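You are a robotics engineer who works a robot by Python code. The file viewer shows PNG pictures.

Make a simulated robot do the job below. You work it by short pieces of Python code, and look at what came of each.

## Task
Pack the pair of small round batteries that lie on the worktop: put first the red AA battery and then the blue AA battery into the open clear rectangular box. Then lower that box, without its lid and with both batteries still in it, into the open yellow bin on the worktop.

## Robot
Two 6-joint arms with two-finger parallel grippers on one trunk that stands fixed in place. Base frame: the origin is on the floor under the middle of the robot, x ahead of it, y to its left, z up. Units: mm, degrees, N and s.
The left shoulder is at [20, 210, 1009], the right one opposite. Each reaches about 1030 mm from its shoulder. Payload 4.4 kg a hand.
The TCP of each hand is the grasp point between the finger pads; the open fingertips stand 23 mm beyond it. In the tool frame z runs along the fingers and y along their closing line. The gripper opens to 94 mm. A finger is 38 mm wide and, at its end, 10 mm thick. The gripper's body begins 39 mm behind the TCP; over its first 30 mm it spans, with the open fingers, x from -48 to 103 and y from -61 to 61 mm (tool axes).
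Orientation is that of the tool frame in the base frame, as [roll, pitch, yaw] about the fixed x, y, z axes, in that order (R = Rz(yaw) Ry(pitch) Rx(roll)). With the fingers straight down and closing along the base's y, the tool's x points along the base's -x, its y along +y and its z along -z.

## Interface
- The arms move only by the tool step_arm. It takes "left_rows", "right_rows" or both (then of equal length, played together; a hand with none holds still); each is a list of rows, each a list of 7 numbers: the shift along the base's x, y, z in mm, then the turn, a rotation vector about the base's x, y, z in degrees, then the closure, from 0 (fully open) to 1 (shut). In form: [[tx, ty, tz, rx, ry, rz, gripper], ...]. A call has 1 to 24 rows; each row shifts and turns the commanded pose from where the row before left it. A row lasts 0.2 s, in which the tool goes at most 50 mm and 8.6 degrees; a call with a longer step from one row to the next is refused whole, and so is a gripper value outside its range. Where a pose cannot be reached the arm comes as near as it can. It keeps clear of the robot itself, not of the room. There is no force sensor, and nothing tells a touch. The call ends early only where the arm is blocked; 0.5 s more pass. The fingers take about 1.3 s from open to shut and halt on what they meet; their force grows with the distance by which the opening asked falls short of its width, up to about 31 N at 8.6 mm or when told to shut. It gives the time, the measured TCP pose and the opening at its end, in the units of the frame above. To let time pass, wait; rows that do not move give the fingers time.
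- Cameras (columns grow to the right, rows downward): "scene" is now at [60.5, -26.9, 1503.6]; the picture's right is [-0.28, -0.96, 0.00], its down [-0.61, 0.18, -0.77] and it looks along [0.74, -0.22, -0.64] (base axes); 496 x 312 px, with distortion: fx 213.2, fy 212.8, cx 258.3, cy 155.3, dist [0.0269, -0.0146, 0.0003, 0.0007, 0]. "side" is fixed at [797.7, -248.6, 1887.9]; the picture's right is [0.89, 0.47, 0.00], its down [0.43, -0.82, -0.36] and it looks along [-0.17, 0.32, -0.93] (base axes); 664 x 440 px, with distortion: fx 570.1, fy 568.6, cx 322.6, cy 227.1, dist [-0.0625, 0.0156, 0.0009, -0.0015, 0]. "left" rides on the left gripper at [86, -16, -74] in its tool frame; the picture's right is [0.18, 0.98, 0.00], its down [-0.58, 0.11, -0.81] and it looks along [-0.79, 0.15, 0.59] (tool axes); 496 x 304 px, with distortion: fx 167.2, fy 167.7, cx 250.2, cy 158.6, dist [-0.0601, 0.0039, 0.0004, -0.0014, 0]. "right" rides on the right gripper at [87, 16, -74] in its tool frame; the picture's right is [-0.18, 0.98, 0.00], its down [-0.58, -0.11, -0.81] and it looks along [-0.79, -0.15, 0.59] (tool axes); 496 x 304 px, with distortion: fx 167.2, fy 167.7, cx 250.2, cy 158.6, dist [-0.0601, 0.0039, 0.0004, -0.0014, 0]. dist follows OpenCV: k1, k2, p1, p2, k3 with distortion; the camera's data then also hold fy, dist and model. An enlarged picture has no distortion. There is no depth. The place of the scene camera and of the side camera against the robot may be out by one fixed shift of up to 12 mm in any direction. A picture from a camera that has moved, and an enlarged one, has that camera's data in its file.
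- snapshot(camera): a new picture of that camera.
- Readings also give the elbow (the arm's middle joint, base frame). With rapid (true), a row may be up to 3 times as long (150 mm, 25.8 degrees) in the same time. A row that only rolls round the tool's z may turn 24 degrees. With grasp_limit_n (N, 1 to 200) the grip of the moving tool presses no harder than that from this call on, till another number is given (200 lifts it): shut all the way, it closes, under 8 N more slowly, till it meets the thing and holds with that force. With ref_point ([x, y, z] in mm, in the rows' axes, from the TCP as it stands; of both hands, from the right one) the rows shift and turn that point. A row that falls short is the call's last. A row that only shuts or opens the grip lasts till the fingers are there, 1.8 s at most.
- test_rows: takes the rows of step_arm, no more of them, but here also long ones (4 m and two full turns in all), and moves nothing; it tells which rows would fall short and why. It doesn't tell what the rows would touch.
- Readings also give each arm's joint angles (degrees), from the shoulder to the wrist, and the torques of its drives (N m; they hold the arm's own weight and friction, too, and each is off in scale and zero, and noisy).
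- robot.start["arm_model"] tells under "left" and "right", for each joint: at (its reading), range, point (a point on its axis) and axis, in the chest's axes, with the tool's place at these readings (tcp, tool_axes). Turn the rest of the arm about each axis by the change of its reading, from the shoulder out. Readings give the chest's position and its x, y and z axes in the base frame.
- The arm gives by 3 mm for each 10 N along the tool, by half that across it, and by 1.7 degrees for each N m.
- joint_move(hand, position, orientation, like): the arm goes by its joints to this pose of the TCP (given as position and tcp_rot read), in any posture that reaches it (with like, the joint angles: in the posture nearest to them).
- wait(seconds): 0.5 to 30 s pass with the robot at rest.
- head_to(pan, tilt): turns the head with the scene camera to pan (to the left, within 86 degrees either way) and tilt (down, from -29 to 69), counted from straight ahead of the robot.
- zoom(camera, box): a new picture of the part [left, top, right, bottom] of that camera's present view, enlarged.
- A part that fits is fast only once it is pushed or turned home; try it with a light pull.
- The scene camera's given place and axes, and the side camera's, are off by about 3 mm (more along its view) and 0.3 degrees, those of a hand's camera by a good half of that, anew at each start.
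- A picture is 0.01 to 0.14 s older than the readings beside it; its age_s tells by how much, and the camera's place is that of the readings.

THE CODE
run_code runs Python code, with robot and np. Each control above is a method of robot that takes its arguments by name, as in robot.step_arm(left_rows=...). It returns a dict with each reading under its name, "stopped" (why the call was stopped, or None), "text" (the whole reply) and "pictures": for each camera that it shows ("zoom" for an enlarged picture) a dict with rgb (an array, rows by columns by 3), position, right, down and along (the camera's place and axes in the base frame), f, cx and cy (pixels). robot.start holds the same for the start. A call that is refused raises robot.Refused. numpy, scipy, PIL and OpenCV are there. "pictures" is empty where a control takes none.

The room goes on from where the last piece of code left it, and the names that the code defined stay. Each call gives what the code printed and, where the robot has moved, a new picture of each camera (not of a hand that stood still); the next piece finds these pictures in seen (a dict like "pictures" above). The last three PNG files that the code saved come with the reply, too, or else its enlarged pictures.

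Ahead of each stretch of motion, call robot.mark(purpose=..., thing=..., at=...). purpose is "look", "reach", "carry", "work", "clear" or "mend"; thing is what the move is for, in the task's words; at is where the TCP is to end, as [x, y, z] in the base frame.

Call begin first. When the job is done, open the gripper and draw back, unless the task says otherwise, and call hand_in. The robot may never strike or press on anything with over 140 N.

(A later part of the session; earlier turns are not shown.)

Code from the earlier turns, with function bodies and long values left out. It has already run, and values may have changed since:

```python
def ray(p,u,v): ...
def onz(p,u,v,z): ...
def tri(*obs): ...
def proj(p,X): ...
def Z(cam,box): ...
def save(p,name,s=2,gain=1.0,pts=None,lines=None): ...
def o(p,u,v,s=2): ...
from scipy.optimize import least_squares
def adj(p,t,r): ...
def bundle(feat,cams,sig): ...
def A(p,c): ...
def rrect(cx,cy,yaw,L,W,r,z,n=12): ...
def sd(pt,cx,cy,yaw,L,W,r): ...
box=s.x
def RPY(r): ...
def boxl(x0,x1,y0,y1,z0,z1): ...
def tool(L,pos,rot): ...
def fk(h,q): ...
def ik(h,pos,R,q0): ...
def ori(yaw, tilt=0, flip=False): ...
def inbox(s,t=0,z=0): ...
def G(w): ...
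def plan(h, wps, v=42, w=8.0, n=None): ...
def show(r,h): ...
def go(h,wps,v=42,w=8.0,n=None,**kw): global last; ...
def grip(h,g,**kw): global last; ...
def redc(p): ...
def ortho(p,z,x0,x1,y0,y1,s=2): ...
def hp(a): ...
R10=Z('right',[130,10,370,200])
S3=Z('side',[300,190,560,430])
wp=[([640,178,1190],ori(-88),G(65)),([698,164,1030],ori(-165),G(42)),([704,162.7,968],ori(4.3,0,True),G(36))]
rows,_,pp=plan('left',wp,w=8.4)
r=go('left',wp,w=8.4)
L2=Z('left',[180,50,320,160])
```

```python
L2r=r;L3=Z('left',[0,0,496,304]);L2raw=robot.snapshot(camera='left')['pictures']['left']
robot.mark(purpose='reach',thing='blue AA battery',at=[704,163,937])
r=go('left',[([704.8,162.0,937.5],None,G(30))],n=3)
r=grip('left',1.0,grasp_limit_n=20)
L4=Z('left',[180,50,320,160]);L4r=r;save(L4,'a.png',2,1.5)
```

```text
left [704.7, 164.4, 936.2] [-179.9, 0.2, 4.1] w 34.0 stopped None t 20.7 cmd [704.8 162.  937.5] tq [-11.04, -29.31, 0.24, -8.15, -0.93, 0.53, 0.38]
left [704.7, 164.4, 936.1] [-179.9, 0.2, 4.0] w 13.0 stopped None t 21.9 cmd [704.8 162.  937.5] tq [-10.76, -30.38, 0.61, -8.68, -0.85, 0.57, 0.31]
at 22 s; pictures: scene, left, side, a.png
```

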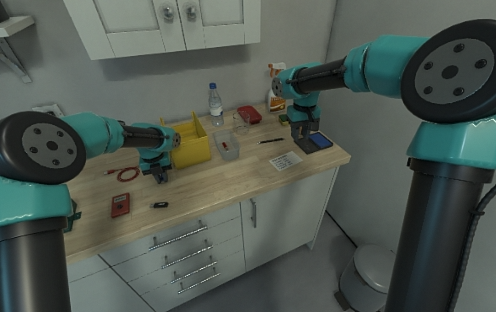

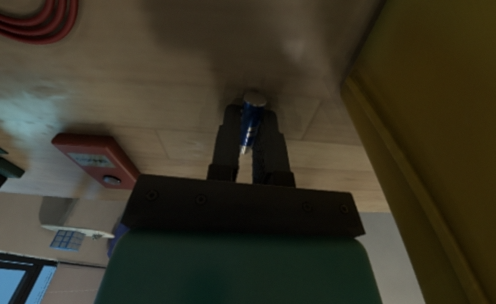

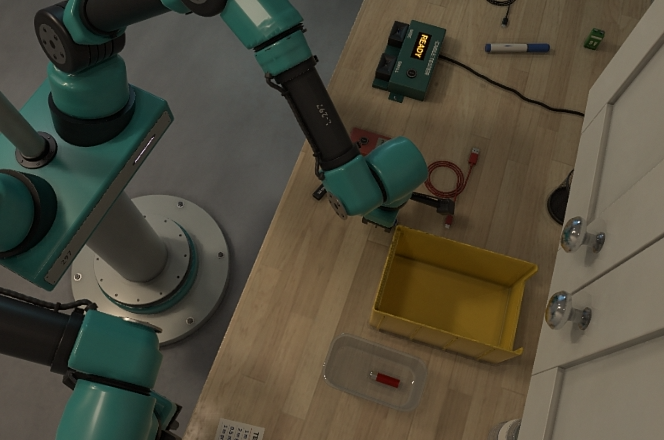

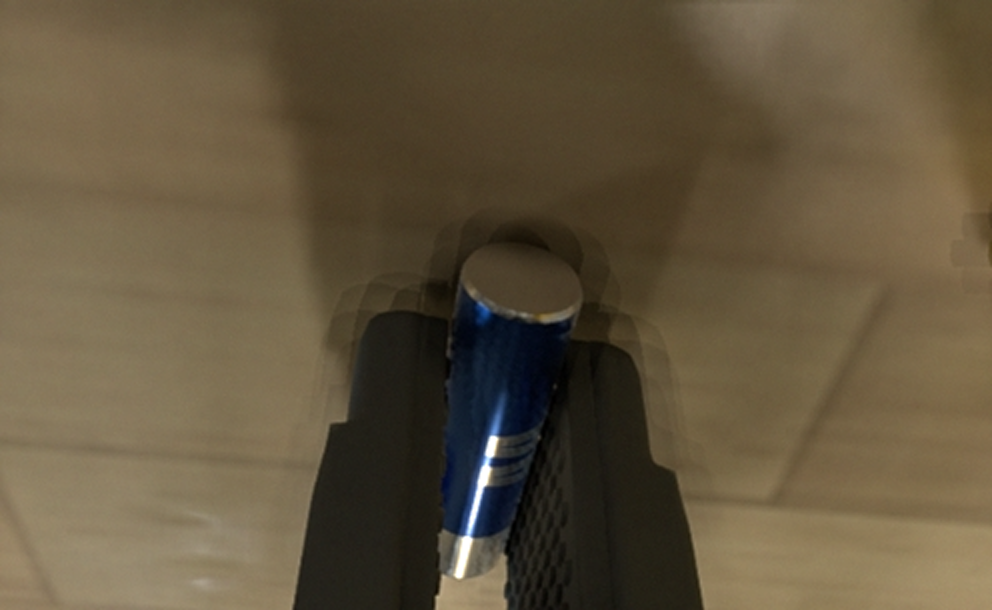

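```python
def tobox(p):
    a=np.radians(box[2]);d=np.array(p[:2])-box[:2];return np.array([d[0]*np.cos(a)+d[1]*np.sin(a),-d[0]*np.sin(a)+d[1]*np.cos(a),p[2]])
S3a=A(S3,'S')
print('red',tobox(onz(*o(S3a,441,669),919)),tobox(onz(*o(S3a,547,706),919)),'floor ends',tobox(onz(*o(S3a,305,620),912)),tobox(onz(*o(S3a,590,730),912)))
wp=[([699,163,985],None,None),([688,125,1020],None,None),([700,-30,1022],ori(7,0,True),None),([735,-98,1016],ori(8.7,0,True),None),(inbox(-39,0,1005),None,None)]
rows,_,pp=plan('left',wp,v=38);print(len(rows),robot.test_rows(left_rows=rows)['text']);print(pp)
robot.mark(purpose='carry',thing='blue AA battery',at=inbox(-39,0,938.5).tolist())
r=go('left',wp,v=38)
L5=Z('left',[110,0,390,200]);L5r=r;L5raw=robot.snapshot(camera='left')['pictures']['left'];save(L5,'a.png',2,1.5,lines=[rrect(*box)])
```

```text
red [ -4.61   0.82 919.  ] [ 46.35   0.74 919.  ] floor ends [-71.43   2.59 912.  ] [ 68.69  -2.16 912.  ]
12 every row is in reach
[[ 704.8   162.    937.5 ]
 [ 702.88  162.79  958.75]
 [ 697.7   161.88  990.72]
 [ 688.9   134.57 1017.46]
 [ 688.34  103.43 1020.66]
 [ 689.94   68.49 1021.34]
 [ 692.74   31.24 1021.76]
 [ 696.65   -5.63 1021.96]
 [ 702.08  -40.12 1021.85]
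 [ 716.52  -76.43 1019.54]
 [ 737.83  -99.56 1015.39]
 [ 761.8  -107.47 1008.89]
 [ 775.16 -108.85 1005.  ]]
left [777.5, -106.4, 1004.7] [180.0, -0.1, 8.6] w 13.0 stopped None t 24.7 cmd [ 775.16 -108.85 1005.  ] tq [-12.58, -38.52, 0.8, -9.33, -1.2, 0.48, 0.39]
at 25 s; pictures: scene, left, side, a.png
```

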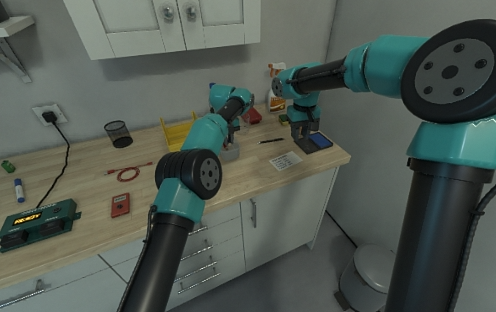

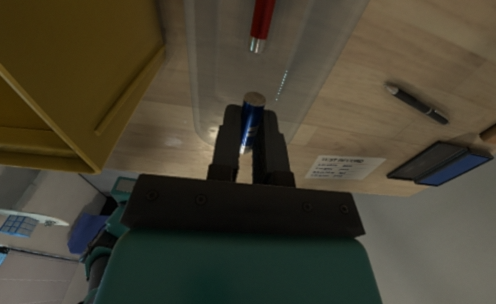

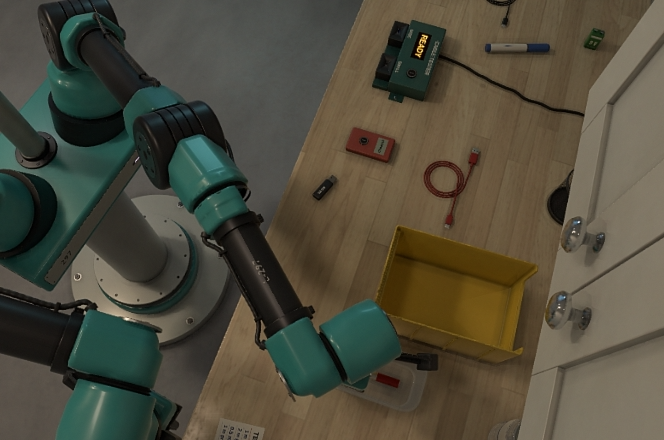

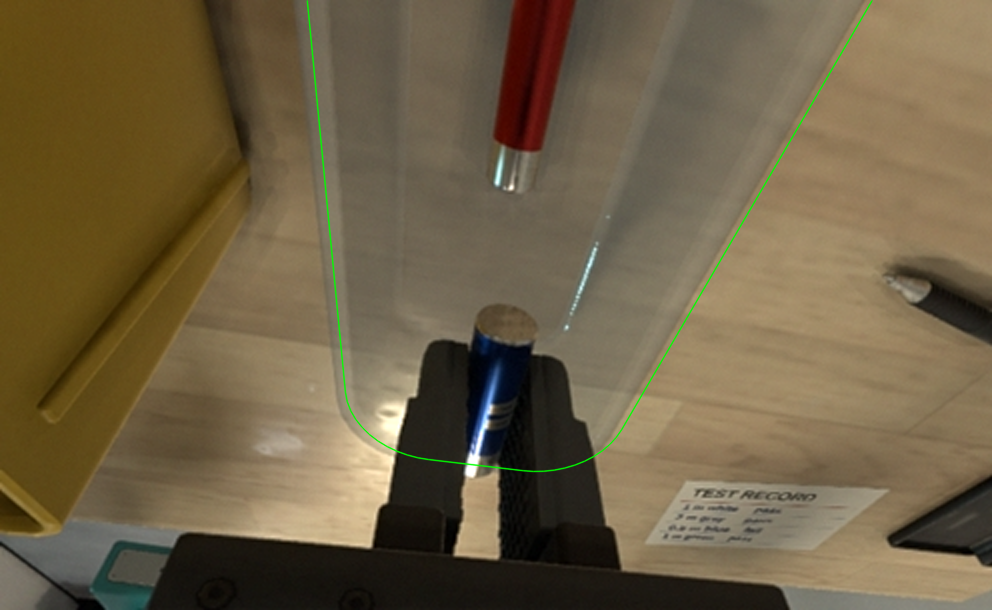

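```python
robot.mark(purpose='carry',thing='blue AA battery',at=inbox(-41,0,938.5).tolist())
r=go('left',[(inbox(-41,-1,939.5),None,None)],v=22)
print(tobox(r['left_position']))
L6=Z('left',[60,0,440,220]);L6r=r;L6raw=robot.snapshot(camera='left')['pictures']['left'];save(L6,'a.png',2,1.5,lines=[rrect(*box)])
```

```text
left [774.6, -109.1, 939.9] [180.0, -0.1, 8.6] w 13.0 stopped None t 26.1 cmd [ 773.33 -110.14  939.5 ] tq [-10.98, -35.75, 0.76, -9.15, -0.94, 0.49, 0.35]
[-39.59  -0.16 939.9 ]
at 26 s; pictures: scene, left, side, a.png
```

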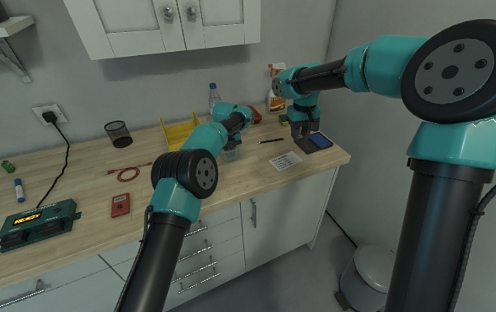

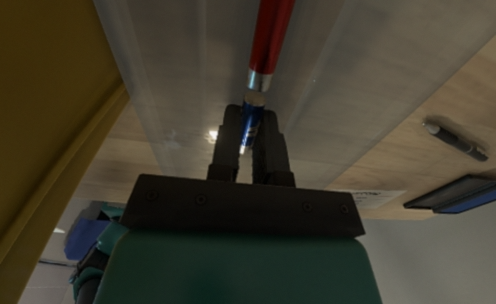

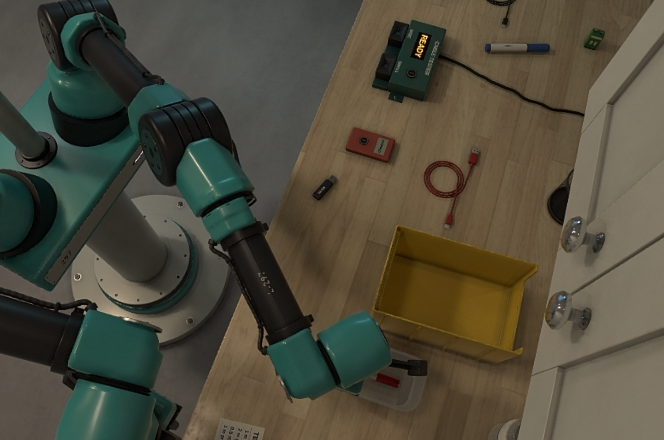

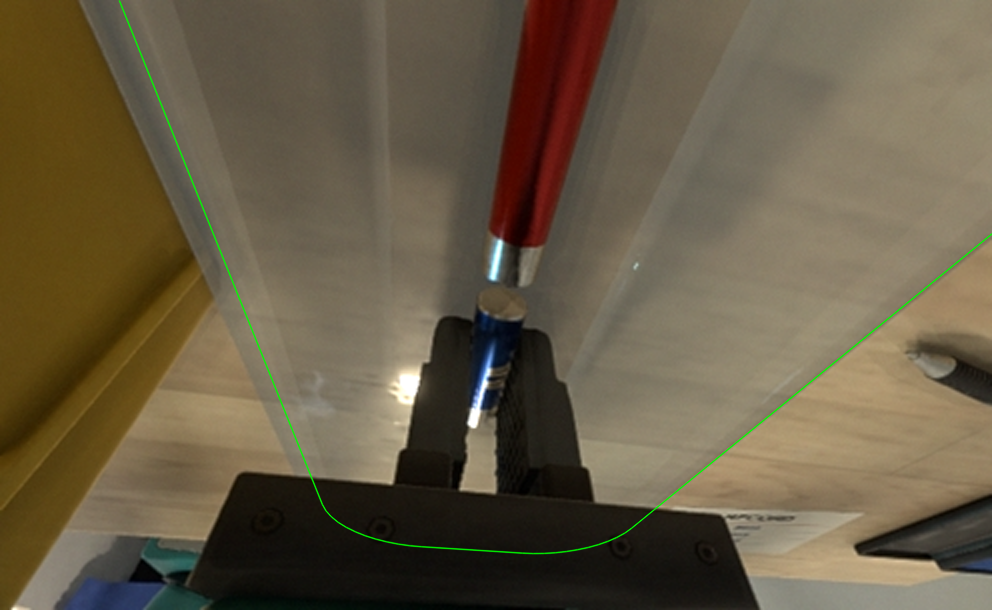

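```python
robot.mark(purpose='clear',thing='blue AA battery',at=inbox(-40,0,1002).tolist())
r=grip('left',G(26));print(tobox(r['left_position']))
wp=[(inbox(-40,-1,1000),None,None),(inbox(-26,-.5,1013),ori(8.7,11,True),G(60)),(inbox(-4,0,1008),ori(8.7,25,True),0.0)]
rows,end,pp=plan('left',wp,v=30,w=6);print(np.array(rows));print(robot.test_rows(left_rows=rows)['text'])
k=int(np.argmax(pp[:,2]>=999))
robot.step_arm(left_rows=rows[:k]) if False else None
robot.mark(purpose='reach',thing='clear rectangular box',at=inbox(-4,0,965).tolist())
r=go('left',wp,v=30,w=6);print(tobox(r['left_position']))
L7=Z('left',[90,10,410,210]);L7r=r;L7raw=robot.snapshot(camera='left')['pictures']['left'];save(L7,'a.png',2,1.5,lines=[rrect(*box)])
```

```text
left [772.4, -108.8, 938.5] [180.0, -0.1, 8.6] w 26.2 stopped None t 26.7 cmd [ 773.33 -110.14  939.5 ] tq [-12.61, -38.54, 0.83, -9.34, -1.1, 0.39, 0.38]
[-41.72   0.47 938.5 ]
[[ 0.07  0.01 20.56  0.    0.    0.    0.72]
 [ 0.45  0.07 29.56  0.    0.    0.    0.72]
 [ 1.57  0.28 14.27  0.32 -2.1   0.    0.65]
 [ 7.58  1.45  7.62  0.84 -5.52  0.    0.47]
 [ 8.3   1.54  1.47  0.84 -5.52  0.    0.3 ]
 [ 8.38  1.49 -0.86  0.84 -5.52  0.    0.16]
 [ 6.78  1.17 -2.3   0.63 -4.14 -0.    0.05]
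 [ 3.3   0.56 -1.81  0.3  -1.93 -0.    0.  ]]
every row is in reach
left [808.9, -102.4, 1009.1] [179.7, -24.8, 8.8] w 93.9 stopped None t 28.7 cmd [ 809.76 -103.57 1008.  ] tq [-12.12, -36.2, 1.0, -9.77, -1.33, 0.21, 0.37]
[  -4.67    1.29 1009.1 ]
at 29 s; pictures: scene, left, side, a.png
```

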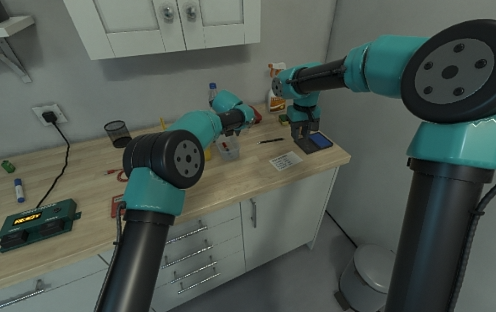

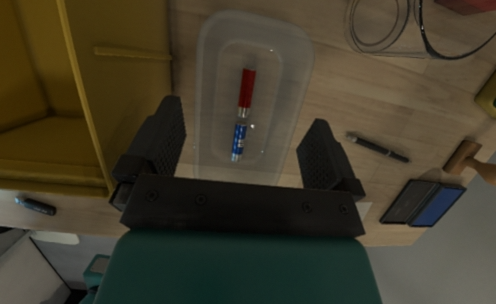

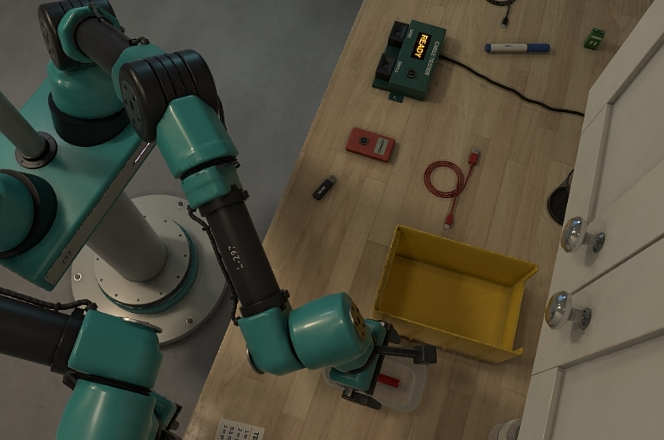

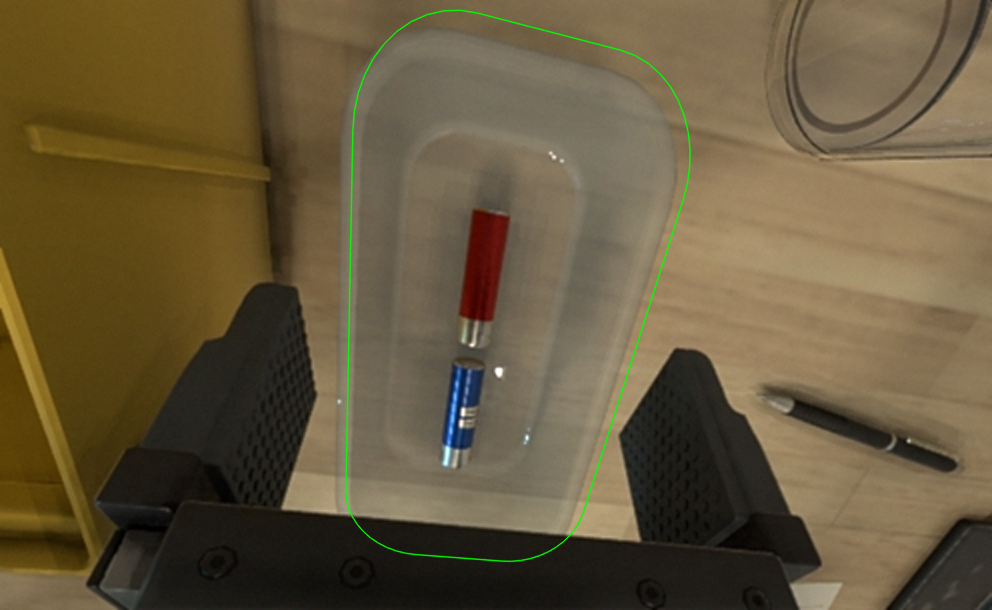

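```python
La=Z('left',[140,80,210,150]);Lb=Z('left',[280,100,350,170])
def T(r): return np.array(r['left_position'],float),RPY(r['left_tcp_rot'])
def camfix(p,r,t,rv=(0,0,0)):
    R=T(r)[1];return adj(p,R@np.array(t),R@np.array(rv))
fl=boxl(-19,19,47,57,-23,23)+boxl(-19,19,-57,-47,-23,23)
t0=[0.8,2.7,0.8]
save(camfix(La,L7r,t0),'a.png',2,2.2,lines=tool(fl,L7r['left_position'],L7r['left_tcp_rot']))
save(camfix(Lb,L7r,t0),'b.png',2,2.2,lines=tool(fl,L7r['left_position'],L7r['left_tcp_rot']))
save(camfix(L7,L7r,t0),'c.png',2,1.6,lines=[rrect(*box)])
```

```text
at 29 s; pictures: a.png, b.png, c.png
```

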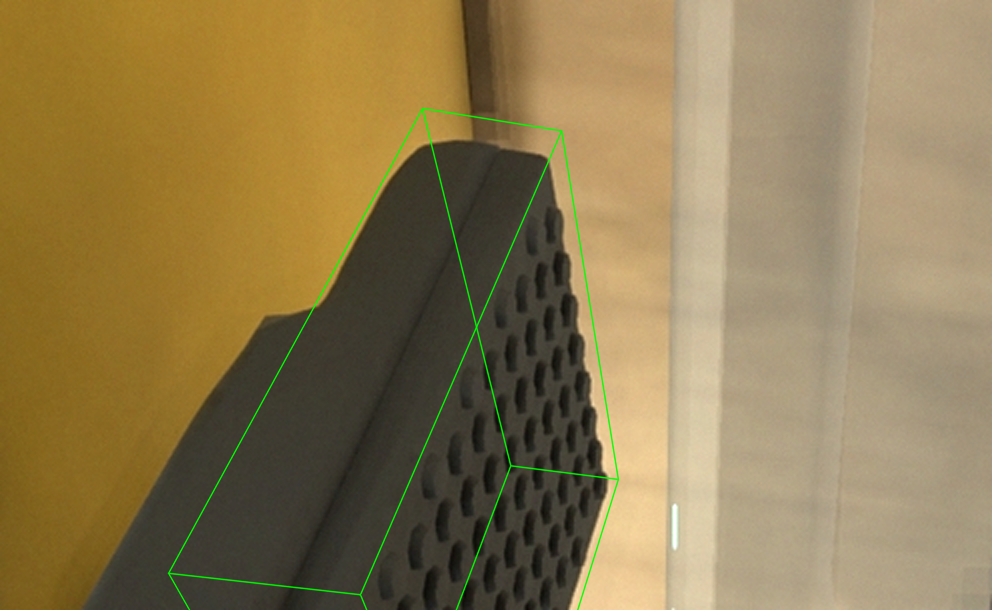

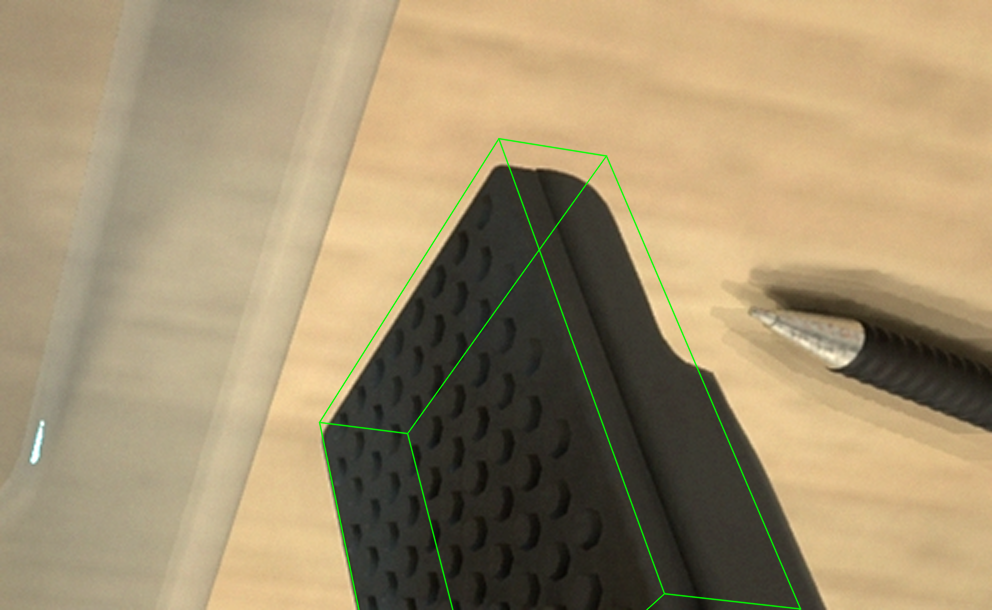

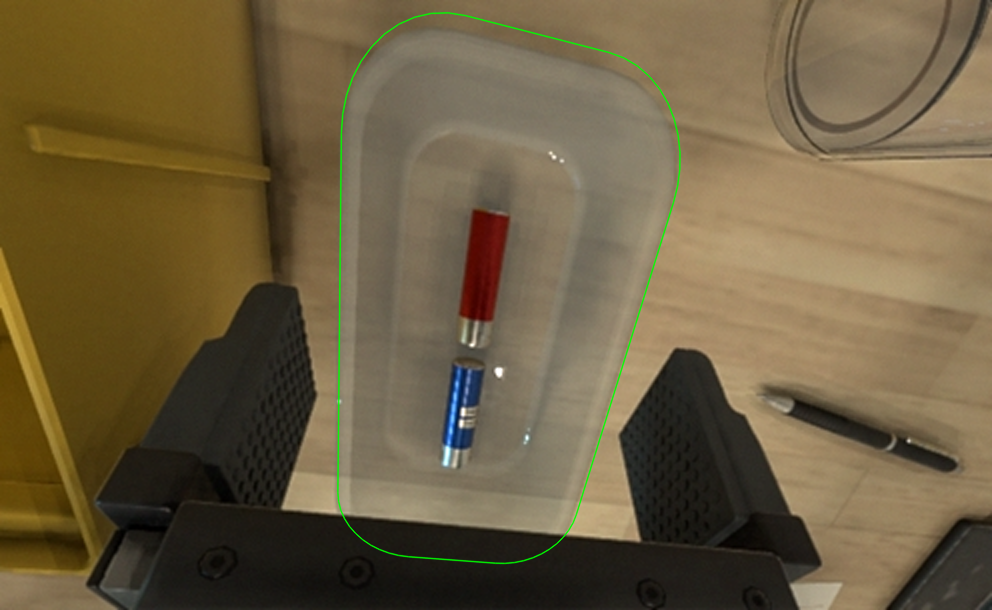

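```python
cal=[(La,(548,156),(19,47,23)),(La,(607,487),(-19,47,23)),(Lb,(497,165),(19,-47,23)),(Lb,(322,433),(-19,-47,23))]
pos,Rt=T(L7r)
for sgn in(1,-1):
    def f(x):
        rr=[]
        for p,uv,Xt in cal:
            Xt=np.array(Xt,float)*[1,sgn,1];Xt[1]*=(47+x[6])/47
            rr+=list((proj(camfix(p,L7r,x[:3],x[3:6]),pos+Rt@Xt)[0]*2+.5-uv)/3)
        return rr+list(x[:3]/2.5)+list(x[3:6]/.2)+[x[6]/.5]
    s=least_squares(f,np.zeros(7));print(sgn,s.x,s.cost)
    if sgn==1 or s.cost<best.cost: best=s
tL,rL=best.x[:3],best.x[3:6]
def F(p,r): return camfix(p,r,tL,rL)
E=[(La,L7r,[(675,0),(668,600)]),(Lb,L7r,[(399,0),(207,608)]),(L6,L6r,[(82,0),(297,475),(992,232),(660,505)]),(L5,L5r,[(297,0),(340,405),(866,0),(612,435)])]
for z in(965,967,969,971):
    print(z,[tobox(onz(*o(F(p,r),*uv),z))[:2].round(1).tolist() for p,r,uvs in E for uv in uvs])
print('far end',tobox(onz(*o(F(L7,L7r),535,48),968)))
for sy in(1,-1):
    print([tobox(pos+Rt@np.array([x,47*sy,23])) for x in(19,-19)])
print('bin rim right',[onz(*o(F(L7,L7r),*uv),1034) for uv in[(2,250),(98,560)]],[tobox(onz(*o(F(L7,L7r),*uv),1034)) for uv in[(2,250),(98,560)]])
```

```text
1 [-22.67   9.59  42.19   0.43  -4.73   0.52 -74.65] 13418.277406431285
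-1 [ 3.3   2.7   0.82  0.03 -0.11 -0.06  1.21] 7.979605427425671
965 [[31.7, 46.4], [-31.2, 46.5], [30.4, -47.4], [-44.6, -47.2], [38.1, 47.8], [-42.8, 48.1], [37.4, -52.5], [-41.6, -53.3], [32.8, 45.0], [-60.9, 45.4], [50.4, -48.9], [-57.9, -48.1]]
967 [[31.9, 46.0], [-30.2, 46.1], [30.6, -46.6], [-43.4, -46.3], [38.5, 46.4], [-39.1, 46.7], [37.8, -49.8], [-37.9, -50.5], [33.2, 44.5], [-58.8, 44.8], [50.4, -47.8], [-55.9, -47.0]]
969 [[32.1, 45.6], [-29.2, 45.7], [30.8, -45.7], [-42.2, -45.5], [38.9, 45.0], [-35.4, 45.3], [38.3, -47.1], [-34.2, -47.8], [33.5, 44.0], [-56.8, 44.3], [50.5, -46.6], [-53.9, -45.8]]
971 [[32.2, 45.2], [-28.1, 45.3], [31.0, -44.8], [-40.9, -44.6], [39.3, 43.7], [-31.6, 43.9], [38.7, -44.3], [-30.6, -45.0], [33.9, 43.4], [-54.8, 43.8], [50.5, -45.5], [-52.0, -44.7]]
far end [ 81.61   0.08 968.  ]
[array([ 22.22, -45.77, 996.41]), array([-12.27, -45.85, 980.48])]
[array([ 22.22,  48.23, 995.97]), array([-12.27,  48.15, 980.03])]
bin rim right [array([ 829.53,  -19.2 , 1034.  ]), array([ 770.36,  -28.17, 1034.  ])] [array([  28.26,   80.43, 1034.  ]), array([ -31.57,   80.48, 1034.  ])]
at 29 s; pictures: none, as the robot has not moved
```

```python
robot.mark(purpose='reach',thing='clear rectangular box',at=inbox(-4,0,965).tolist())
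r=go('left',[(inbox(-3.5,-1.5,1000.5),None,None)],n=2)
def check(r):
    pos,Rt=T(r);print('tcp',tobox(pos),'corners',[tobox(pos+Rt@np.array([-19,47*sy,23])) for sy in(1,-1)])
check(r)
L8=Z('left',[140,60,360,200]);L8r=r;save(F(L8,r),'a.png',2,1.7,lines=[rrect(*box)])
```

```text
left [812.1, -105.0, 1000.5] [179.7, -24.7, 8.8] w 93.9 stopped None t 29.5 cmd [ 810.48 -104.98 1000.5 ] tq [-11.07, -36.49, 1.04, -9.79, -1.35, 0.19, 0.3]
tcp [  -1.9    -1.76 1000.5 ] corners [array([ -9.55, -48.9 , 971.89]), array([ -9.55,  45.1 , 971.44])]
at 29 s; pictures: scene, left, side, a.png
```

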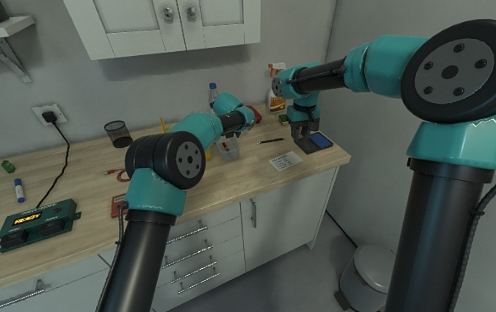

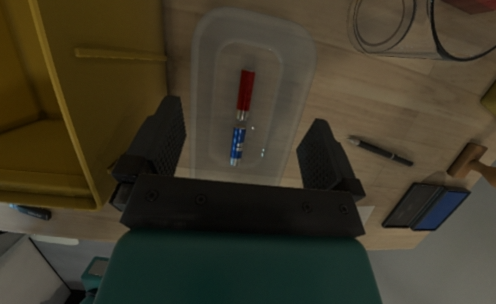

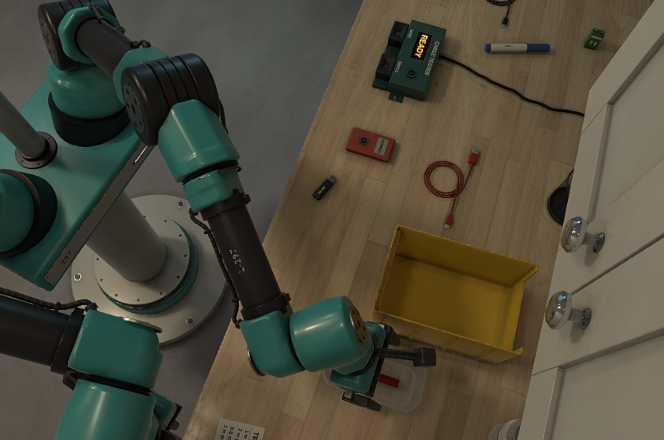

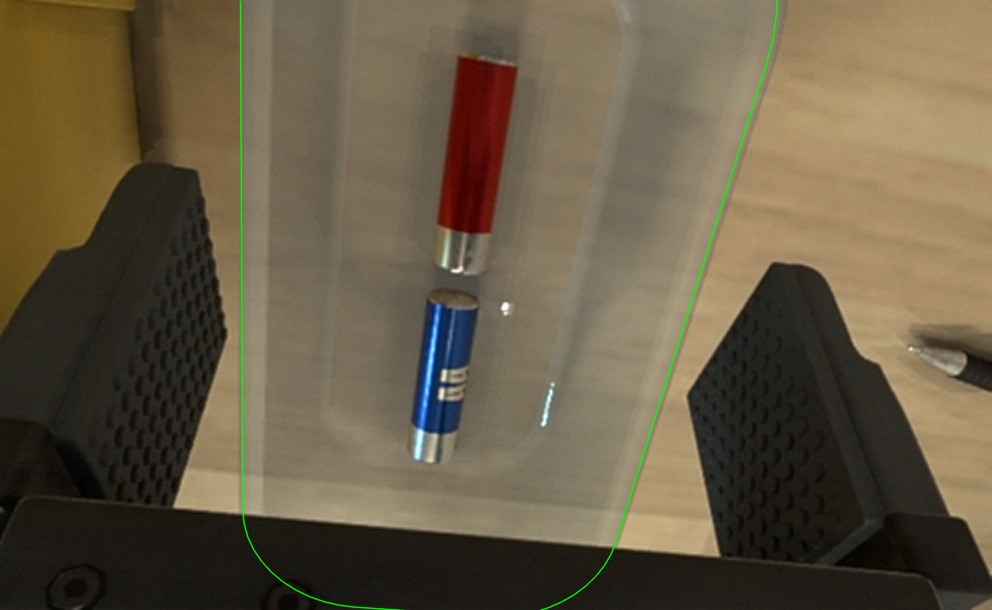

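```python
p=F(L8,L8r)
print('fingers',tobox(onz(*o(p,227,335),971.5)),tobox(onz(*o(p,688,398),971.9)))
for z in(967,969,970.5): print(z,'rim',tobox(onz(*o(p,240,335),z)),tobox(onz(*o(p,665,398),z)))
Lc=Z('left',[170,115,215,160]);Ld=Z('left',[270,125,315,170])
save(Lc,'a.png',2,2);save(Ld,'b.png',2,2)
```

```text
fingers [-10.21  47.49 971.5 ] [-11.51 -50.21 971.9 ]
967 rim [-11.79  46.03 967.  ] [-14.36 -47.21 967.  ]
969 rim [-10.93  45.57 969.  ] [-13.47 -46.33 969.  ]
970.5 rim [-10.29  45.23 970.5 ] [-12.8  -45.66 970.5 ]
at 29 s; pictures: a.png, b.png
```

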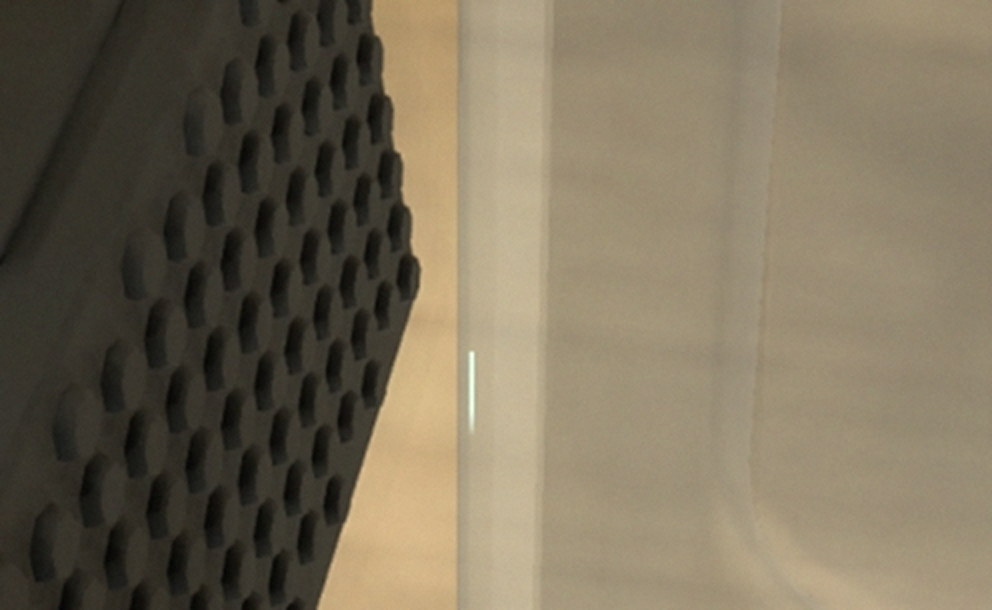

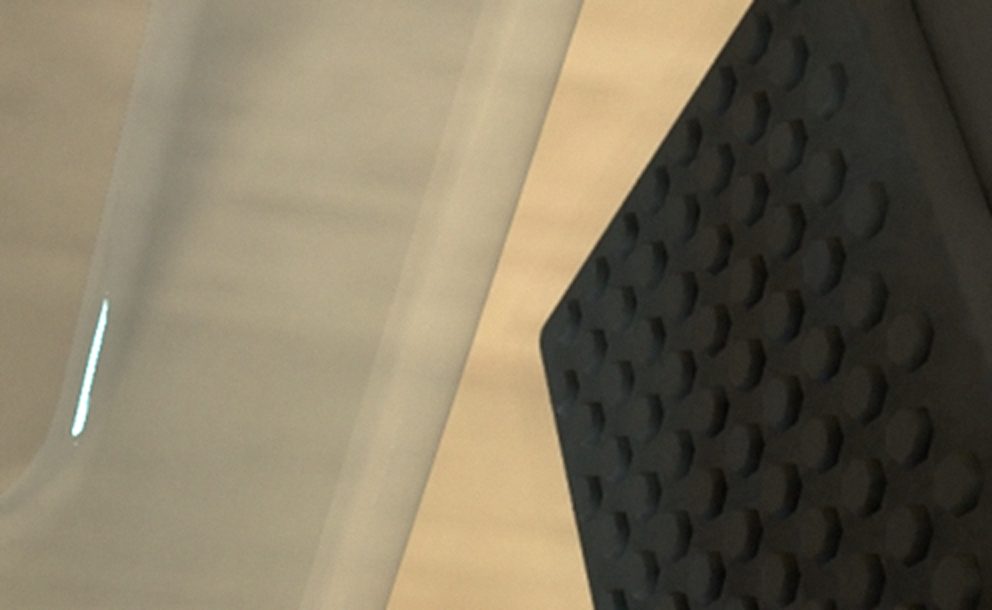

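```python
r=go('left',[(inbox(-4.5,-0.9,965),None,None)],v=10);check(r)
L9=Z('left',[140,60,360,200]);L9r=r;save(F(L9,r),'a.png',2,1.7,lines=[rrect(*box)])
```

```text
left [808.8, -102.1, 963.8] [179.7, -24.8, 8.8] w 93.9 stopped None t 30.8 cmd [ 809.4  -104.54  965.  ] tq [-11.97, -36.24, 0.71, -10.24, -1.09, 0.27, 0.26]
tcp [ -4.73   1.6  963.8 ] corners [array([-12.33, -45.53, 935.18]), array([-12.33,  48.46, 934.73])]
at 31 s; pictures: scene, left, side, a.png
```

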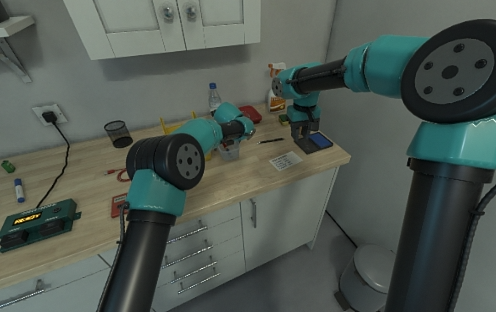

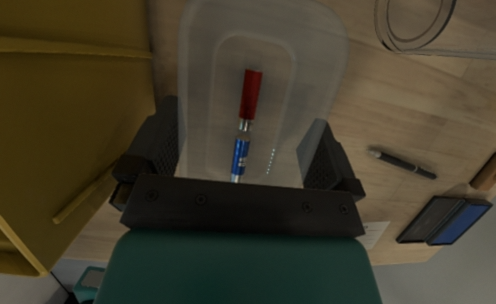

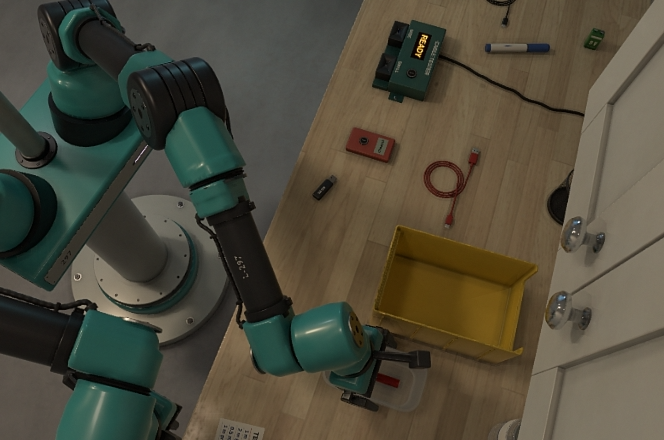

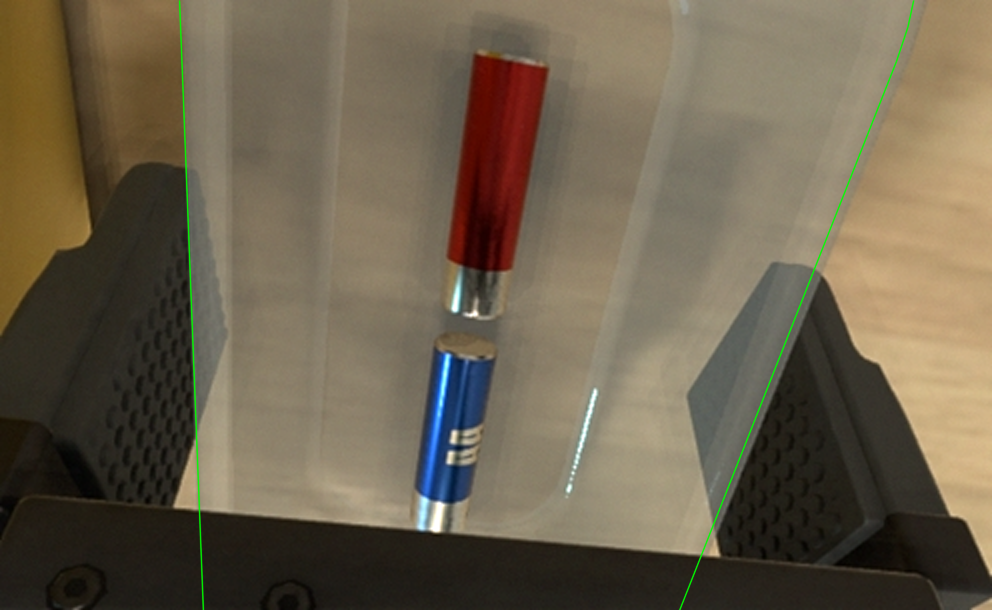

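```python
r=grip('left',1.0,grasp_limit_n=18);check(r);gr=r
L10=Z('left',[110,0,390,200]);save(F(L10,r),'a.png',2,1.7,lines=[rrect(*box)])
S4=Z('side',[360,210,550,375]);Sa4=A(S4,'S');save(Sa4,'b.png',2,1.7)
C4=Z('scene',[150,105,230,175]);save(A(C4,'C'),'c.png',2,1.3,pts=[[969.7,153.2,1035.6],[996.7,12.2,1033.7],[744.1,114.2,1033.4],[770.2,-29.5,1034.7]])
```

```text
left [808.7, -102.2, 964.0] [179.9, -24.9, 8.7] w 90.2 stopped None t 31.3 cmd [ 809.4  -104.54  965.  ] tq [-12.17, -36.29, 0.84, -9.75, -1.29, 0.44, 0.36]
tcp [ -4.84   1.52 964.  ] corners [array([-12.4 , -45.52, 935.21]), array([-12.38,  48.47, 935.06])]
at 31 s; pictures: scene, left, side, a.png, b.png, c.png
```

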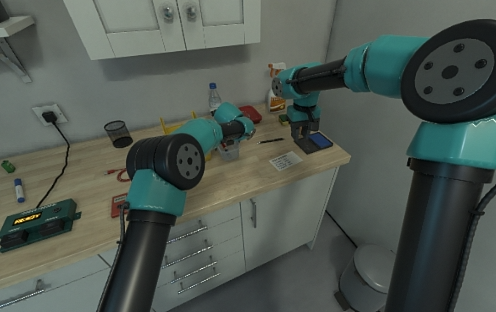

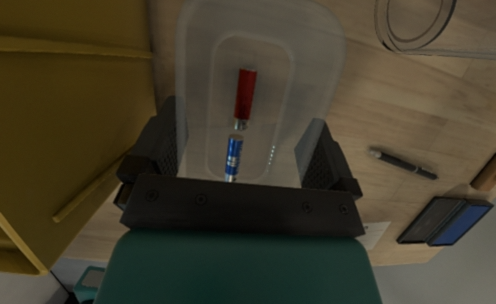

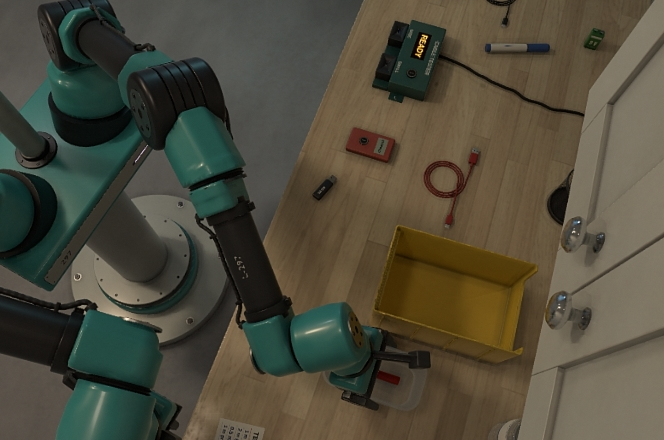

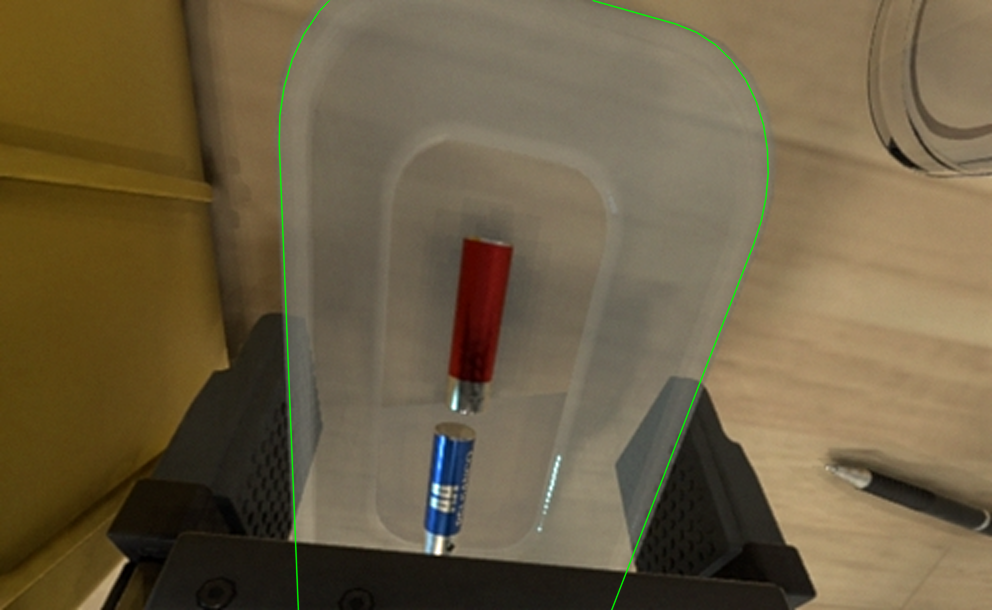

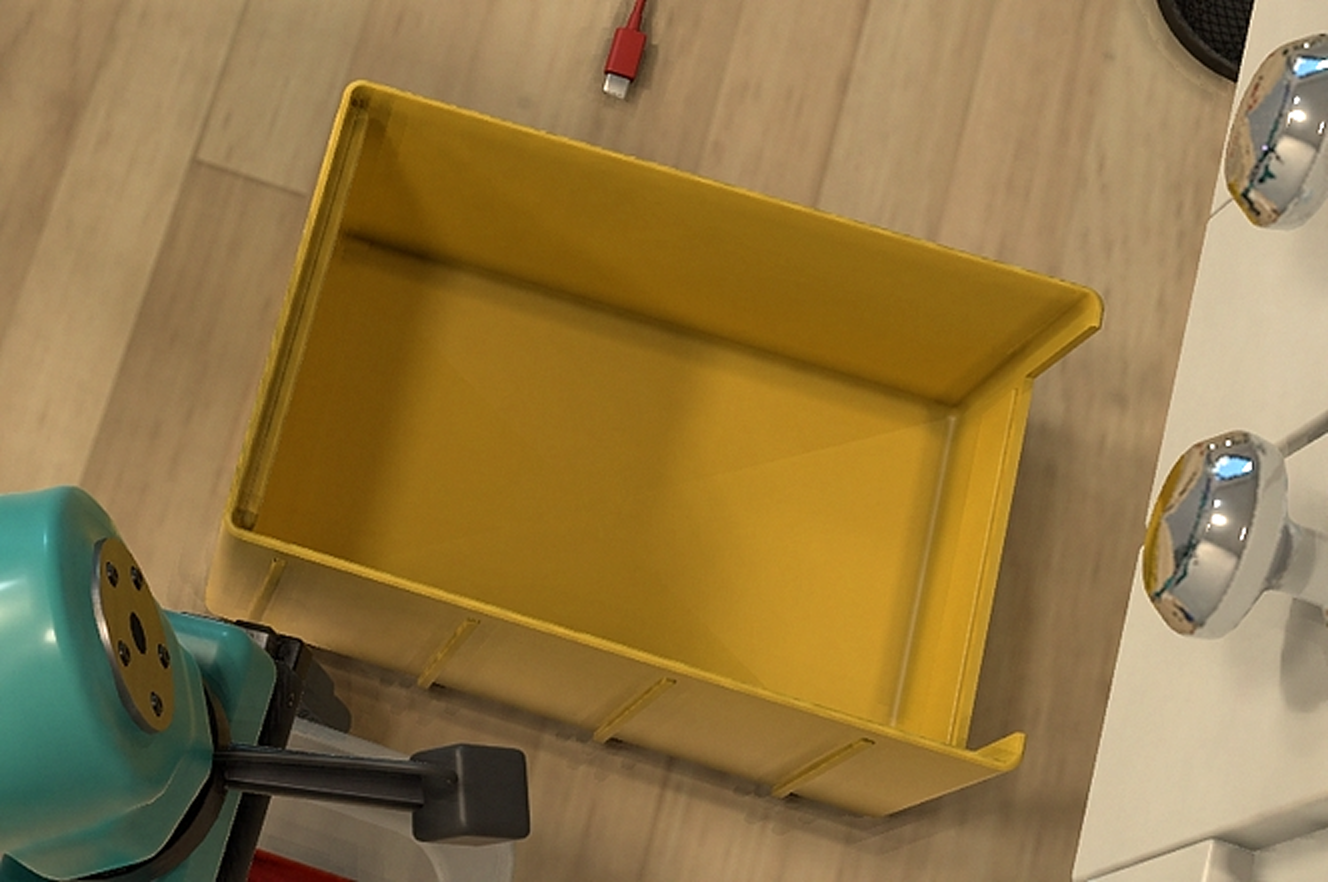

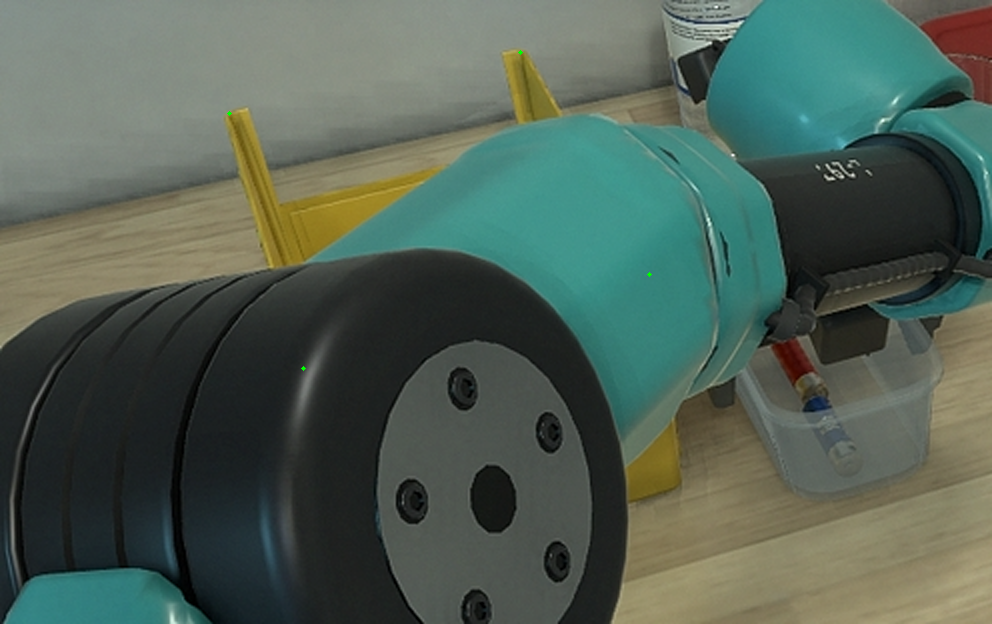

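```python
Lin=[onz(*o(Sa4,*q),1034) for q in[(380,94),(1070,289)]];Rin=[onz(*o(Sa4,*q),1034) for q in[(255,531),(960,749)]];Nin=[onz(*o(Sa4,*q),1034) for q in[(351,100),(236,510)]]
print(Lin,Rin,Nin)
yaw=np.mean([np.degrees(np.arctan2(*(L[1]-L[0])[1::-1])) for L in(Lin,Rin)]);print('yaw',yaw,[np.degrees(np.arctan2(*(L[1]-L[0])[1::-1])) for L in(Lin,Rin)])
u=np.array([np.cos(np.radians(yaw)),np.sin(np.radians(yaw)),0]);v=np.array([-u[1],u[0],0])
tc=np.mean([p@v for p in Lin+Rin]);s0=np.mean([p@u for p in Nin])
def tobin(p): return np.array([np.array(p)@u-s0,np.array(p)@v-tc,p[2]])
def inbin(s,t,z): return (s+s0)*u+(t+tc)*v+[0,0,z]
print([tobin(p) for p in Lin+Rin+Nin])
print('floor',[tobin(onz(*o(Sa4,*q),913)) for q in[(950,412),(895,715),(345,235),(650,322)]])
print('right rim by hand cam',[tobin(onz(*o(F(L7,L7r),*uv),1034)) for uv in[(2,250),(98,560)]])
print('target',inbin(104,0,966))
q=gr['left_joint angles']
for z in(1105,1030,966):
    q,e=ik('left',inbin(104,0,z),ori(yaw,25,True),q);p,R,pts=fk('left',q)
    fa=pts[5]-pts[4];ax=np.cross(R[:,2],fa);ax/=np.linalg.norm(ax)
    print(q,e,'wrist',tobin(pts[5]),'j5pt',tobin(pts[4]),'axis6',ax)
```

```text
[array([ 752.38,  114.25, 1034.  ]), array([ 962.08,  152.72, 1034.  ])] [array([ 777.15,  -26.99, 1034.  ]), array([ 981.18,    8.7 , 1034.  ])] [array([ 745.3 ,  108.32, 1034.  ]), array([ 769.55,  -23.93, 1034.  ])]
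yaw 10.158803840807579 [np.float64(10.395868825699766), np.float64(9.921738855915393)]
[array([   7.74,   71.69, 1034.  ]), array([ 220.94,   72.57, 1034.  ]), array([   7.21,  -71.7 , 1034.  ]), array([ 214.34,  -72.56, 1034.  ]), array([  -0.27,   67.1 , 1034.  ]), array([   0.27,  -67.35, 1034.  ])]
floor [array([222.84,  68.32, 913.  ]), array([224.42, -37.48, 913.  ]), array([ 12.33,  68.34, 913.  ]), array([119.48,  69.11, 913.  ])]
right rim by hand cam [array([  60.14,  -73.27, 1034.  ]), array([   0.33,  -71.67, 1034.  ])]
target [859.77  60.66 966.  ]
[ -21.56   59.05    0.     46.38  -34.77   62.76 -139.68] 1.942445844877096e-10 wrist [  29.09    0.05 1265.37] j5pt [-215.75   91.09 1278.37] axis6 [-0.18 -0.97 -0.16]
[ -19.62   59.51    0.     56.7   -38.6    53.03 -133.8 ] 1.5858610437466447e-09 wrist [  29.1     0.06 1190.37] j5pt [-207.32   96.39 1247.23] axis6 [-0.25 -0.95 -0.19]
[ -17.88   61.59    0.     62.14  -42.66   46.33 -128.87] 1.247167733873647e-12 wrist [  29.1     0.06 1126.37] j5pt [-197.83   97.54 1212.42] axis6 [-0.29 -0.93 -0.21]
at 31 s; pictures: none, as the robot has not moved
```

```python
wp=[([809,-105,1055],None,None),([812,-96,1102],None,None),([836,-20,1114],ori(9.4,25,True),None),(inbin(104,-1.5,1104),ori(yaw,25,True),None)]
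rows,_,pp=plan('left',wp,v=28);print(len(rows),robot.test_rows(left_rows=rows)['text']);print(pp)
robot.mark(purpose='carry',thing='clear rectangular box',at=inbin(104,0,967).tolist())
r=go('left',wp,v=28);print(tobin(r['left_position']))
binl=[np.array([inbin(0,72,1034),inbin(222,72,1034)]),np.array([inbin(0,-72,1034),inbin(222,-72,1034)])]
L11=Z('left',[60,0,440,230]);save(F(L11,r),'a.png',2,1.5,lines=[np.linspace(b[0],b[1],20) for b in binl])
S5=Z('side',[340,190,570,390]);save(A(S5,'S'),'b.png',2,1.5,lines=binl)
```

```text
12 every row is in reach
[[ 809.4  -104.54  965.  ]
 [ 809.23 -104.74  980.75]
 [ 809.05 -104.94 1009.21]
 [ 809.   -105.   1037.45]
 [ 809.2  -104.41 1066.77]
 [ 811.14  -98.58 1097.4 ]
 [ 815.55  -84.97 1106.83]
 [ 824.68  -56.17 1111.83]
 [ 834.62  -24.44 1113.96]
 [ 842.95    2.57 1113.26]
 [ 851.14   29.49 1110.29]
 [ 857.22   49.73 1106.37]
 [ 860.04   59.18 1104.  ]]
left [859.8, 61.6, 1104.5] [179.6, -25.2, 10.2] w 90.1 stopped None t 34.1 cmd [ 860.04   59.18 1104.  ] tq [-12.81, -35.8, 0.45, -10.27, -1.53, -0.01, 0.32]
[ 104.19    0.92 1104.5 ]
at 34 s; pictures: scene, left, side, a.png, b.png
```

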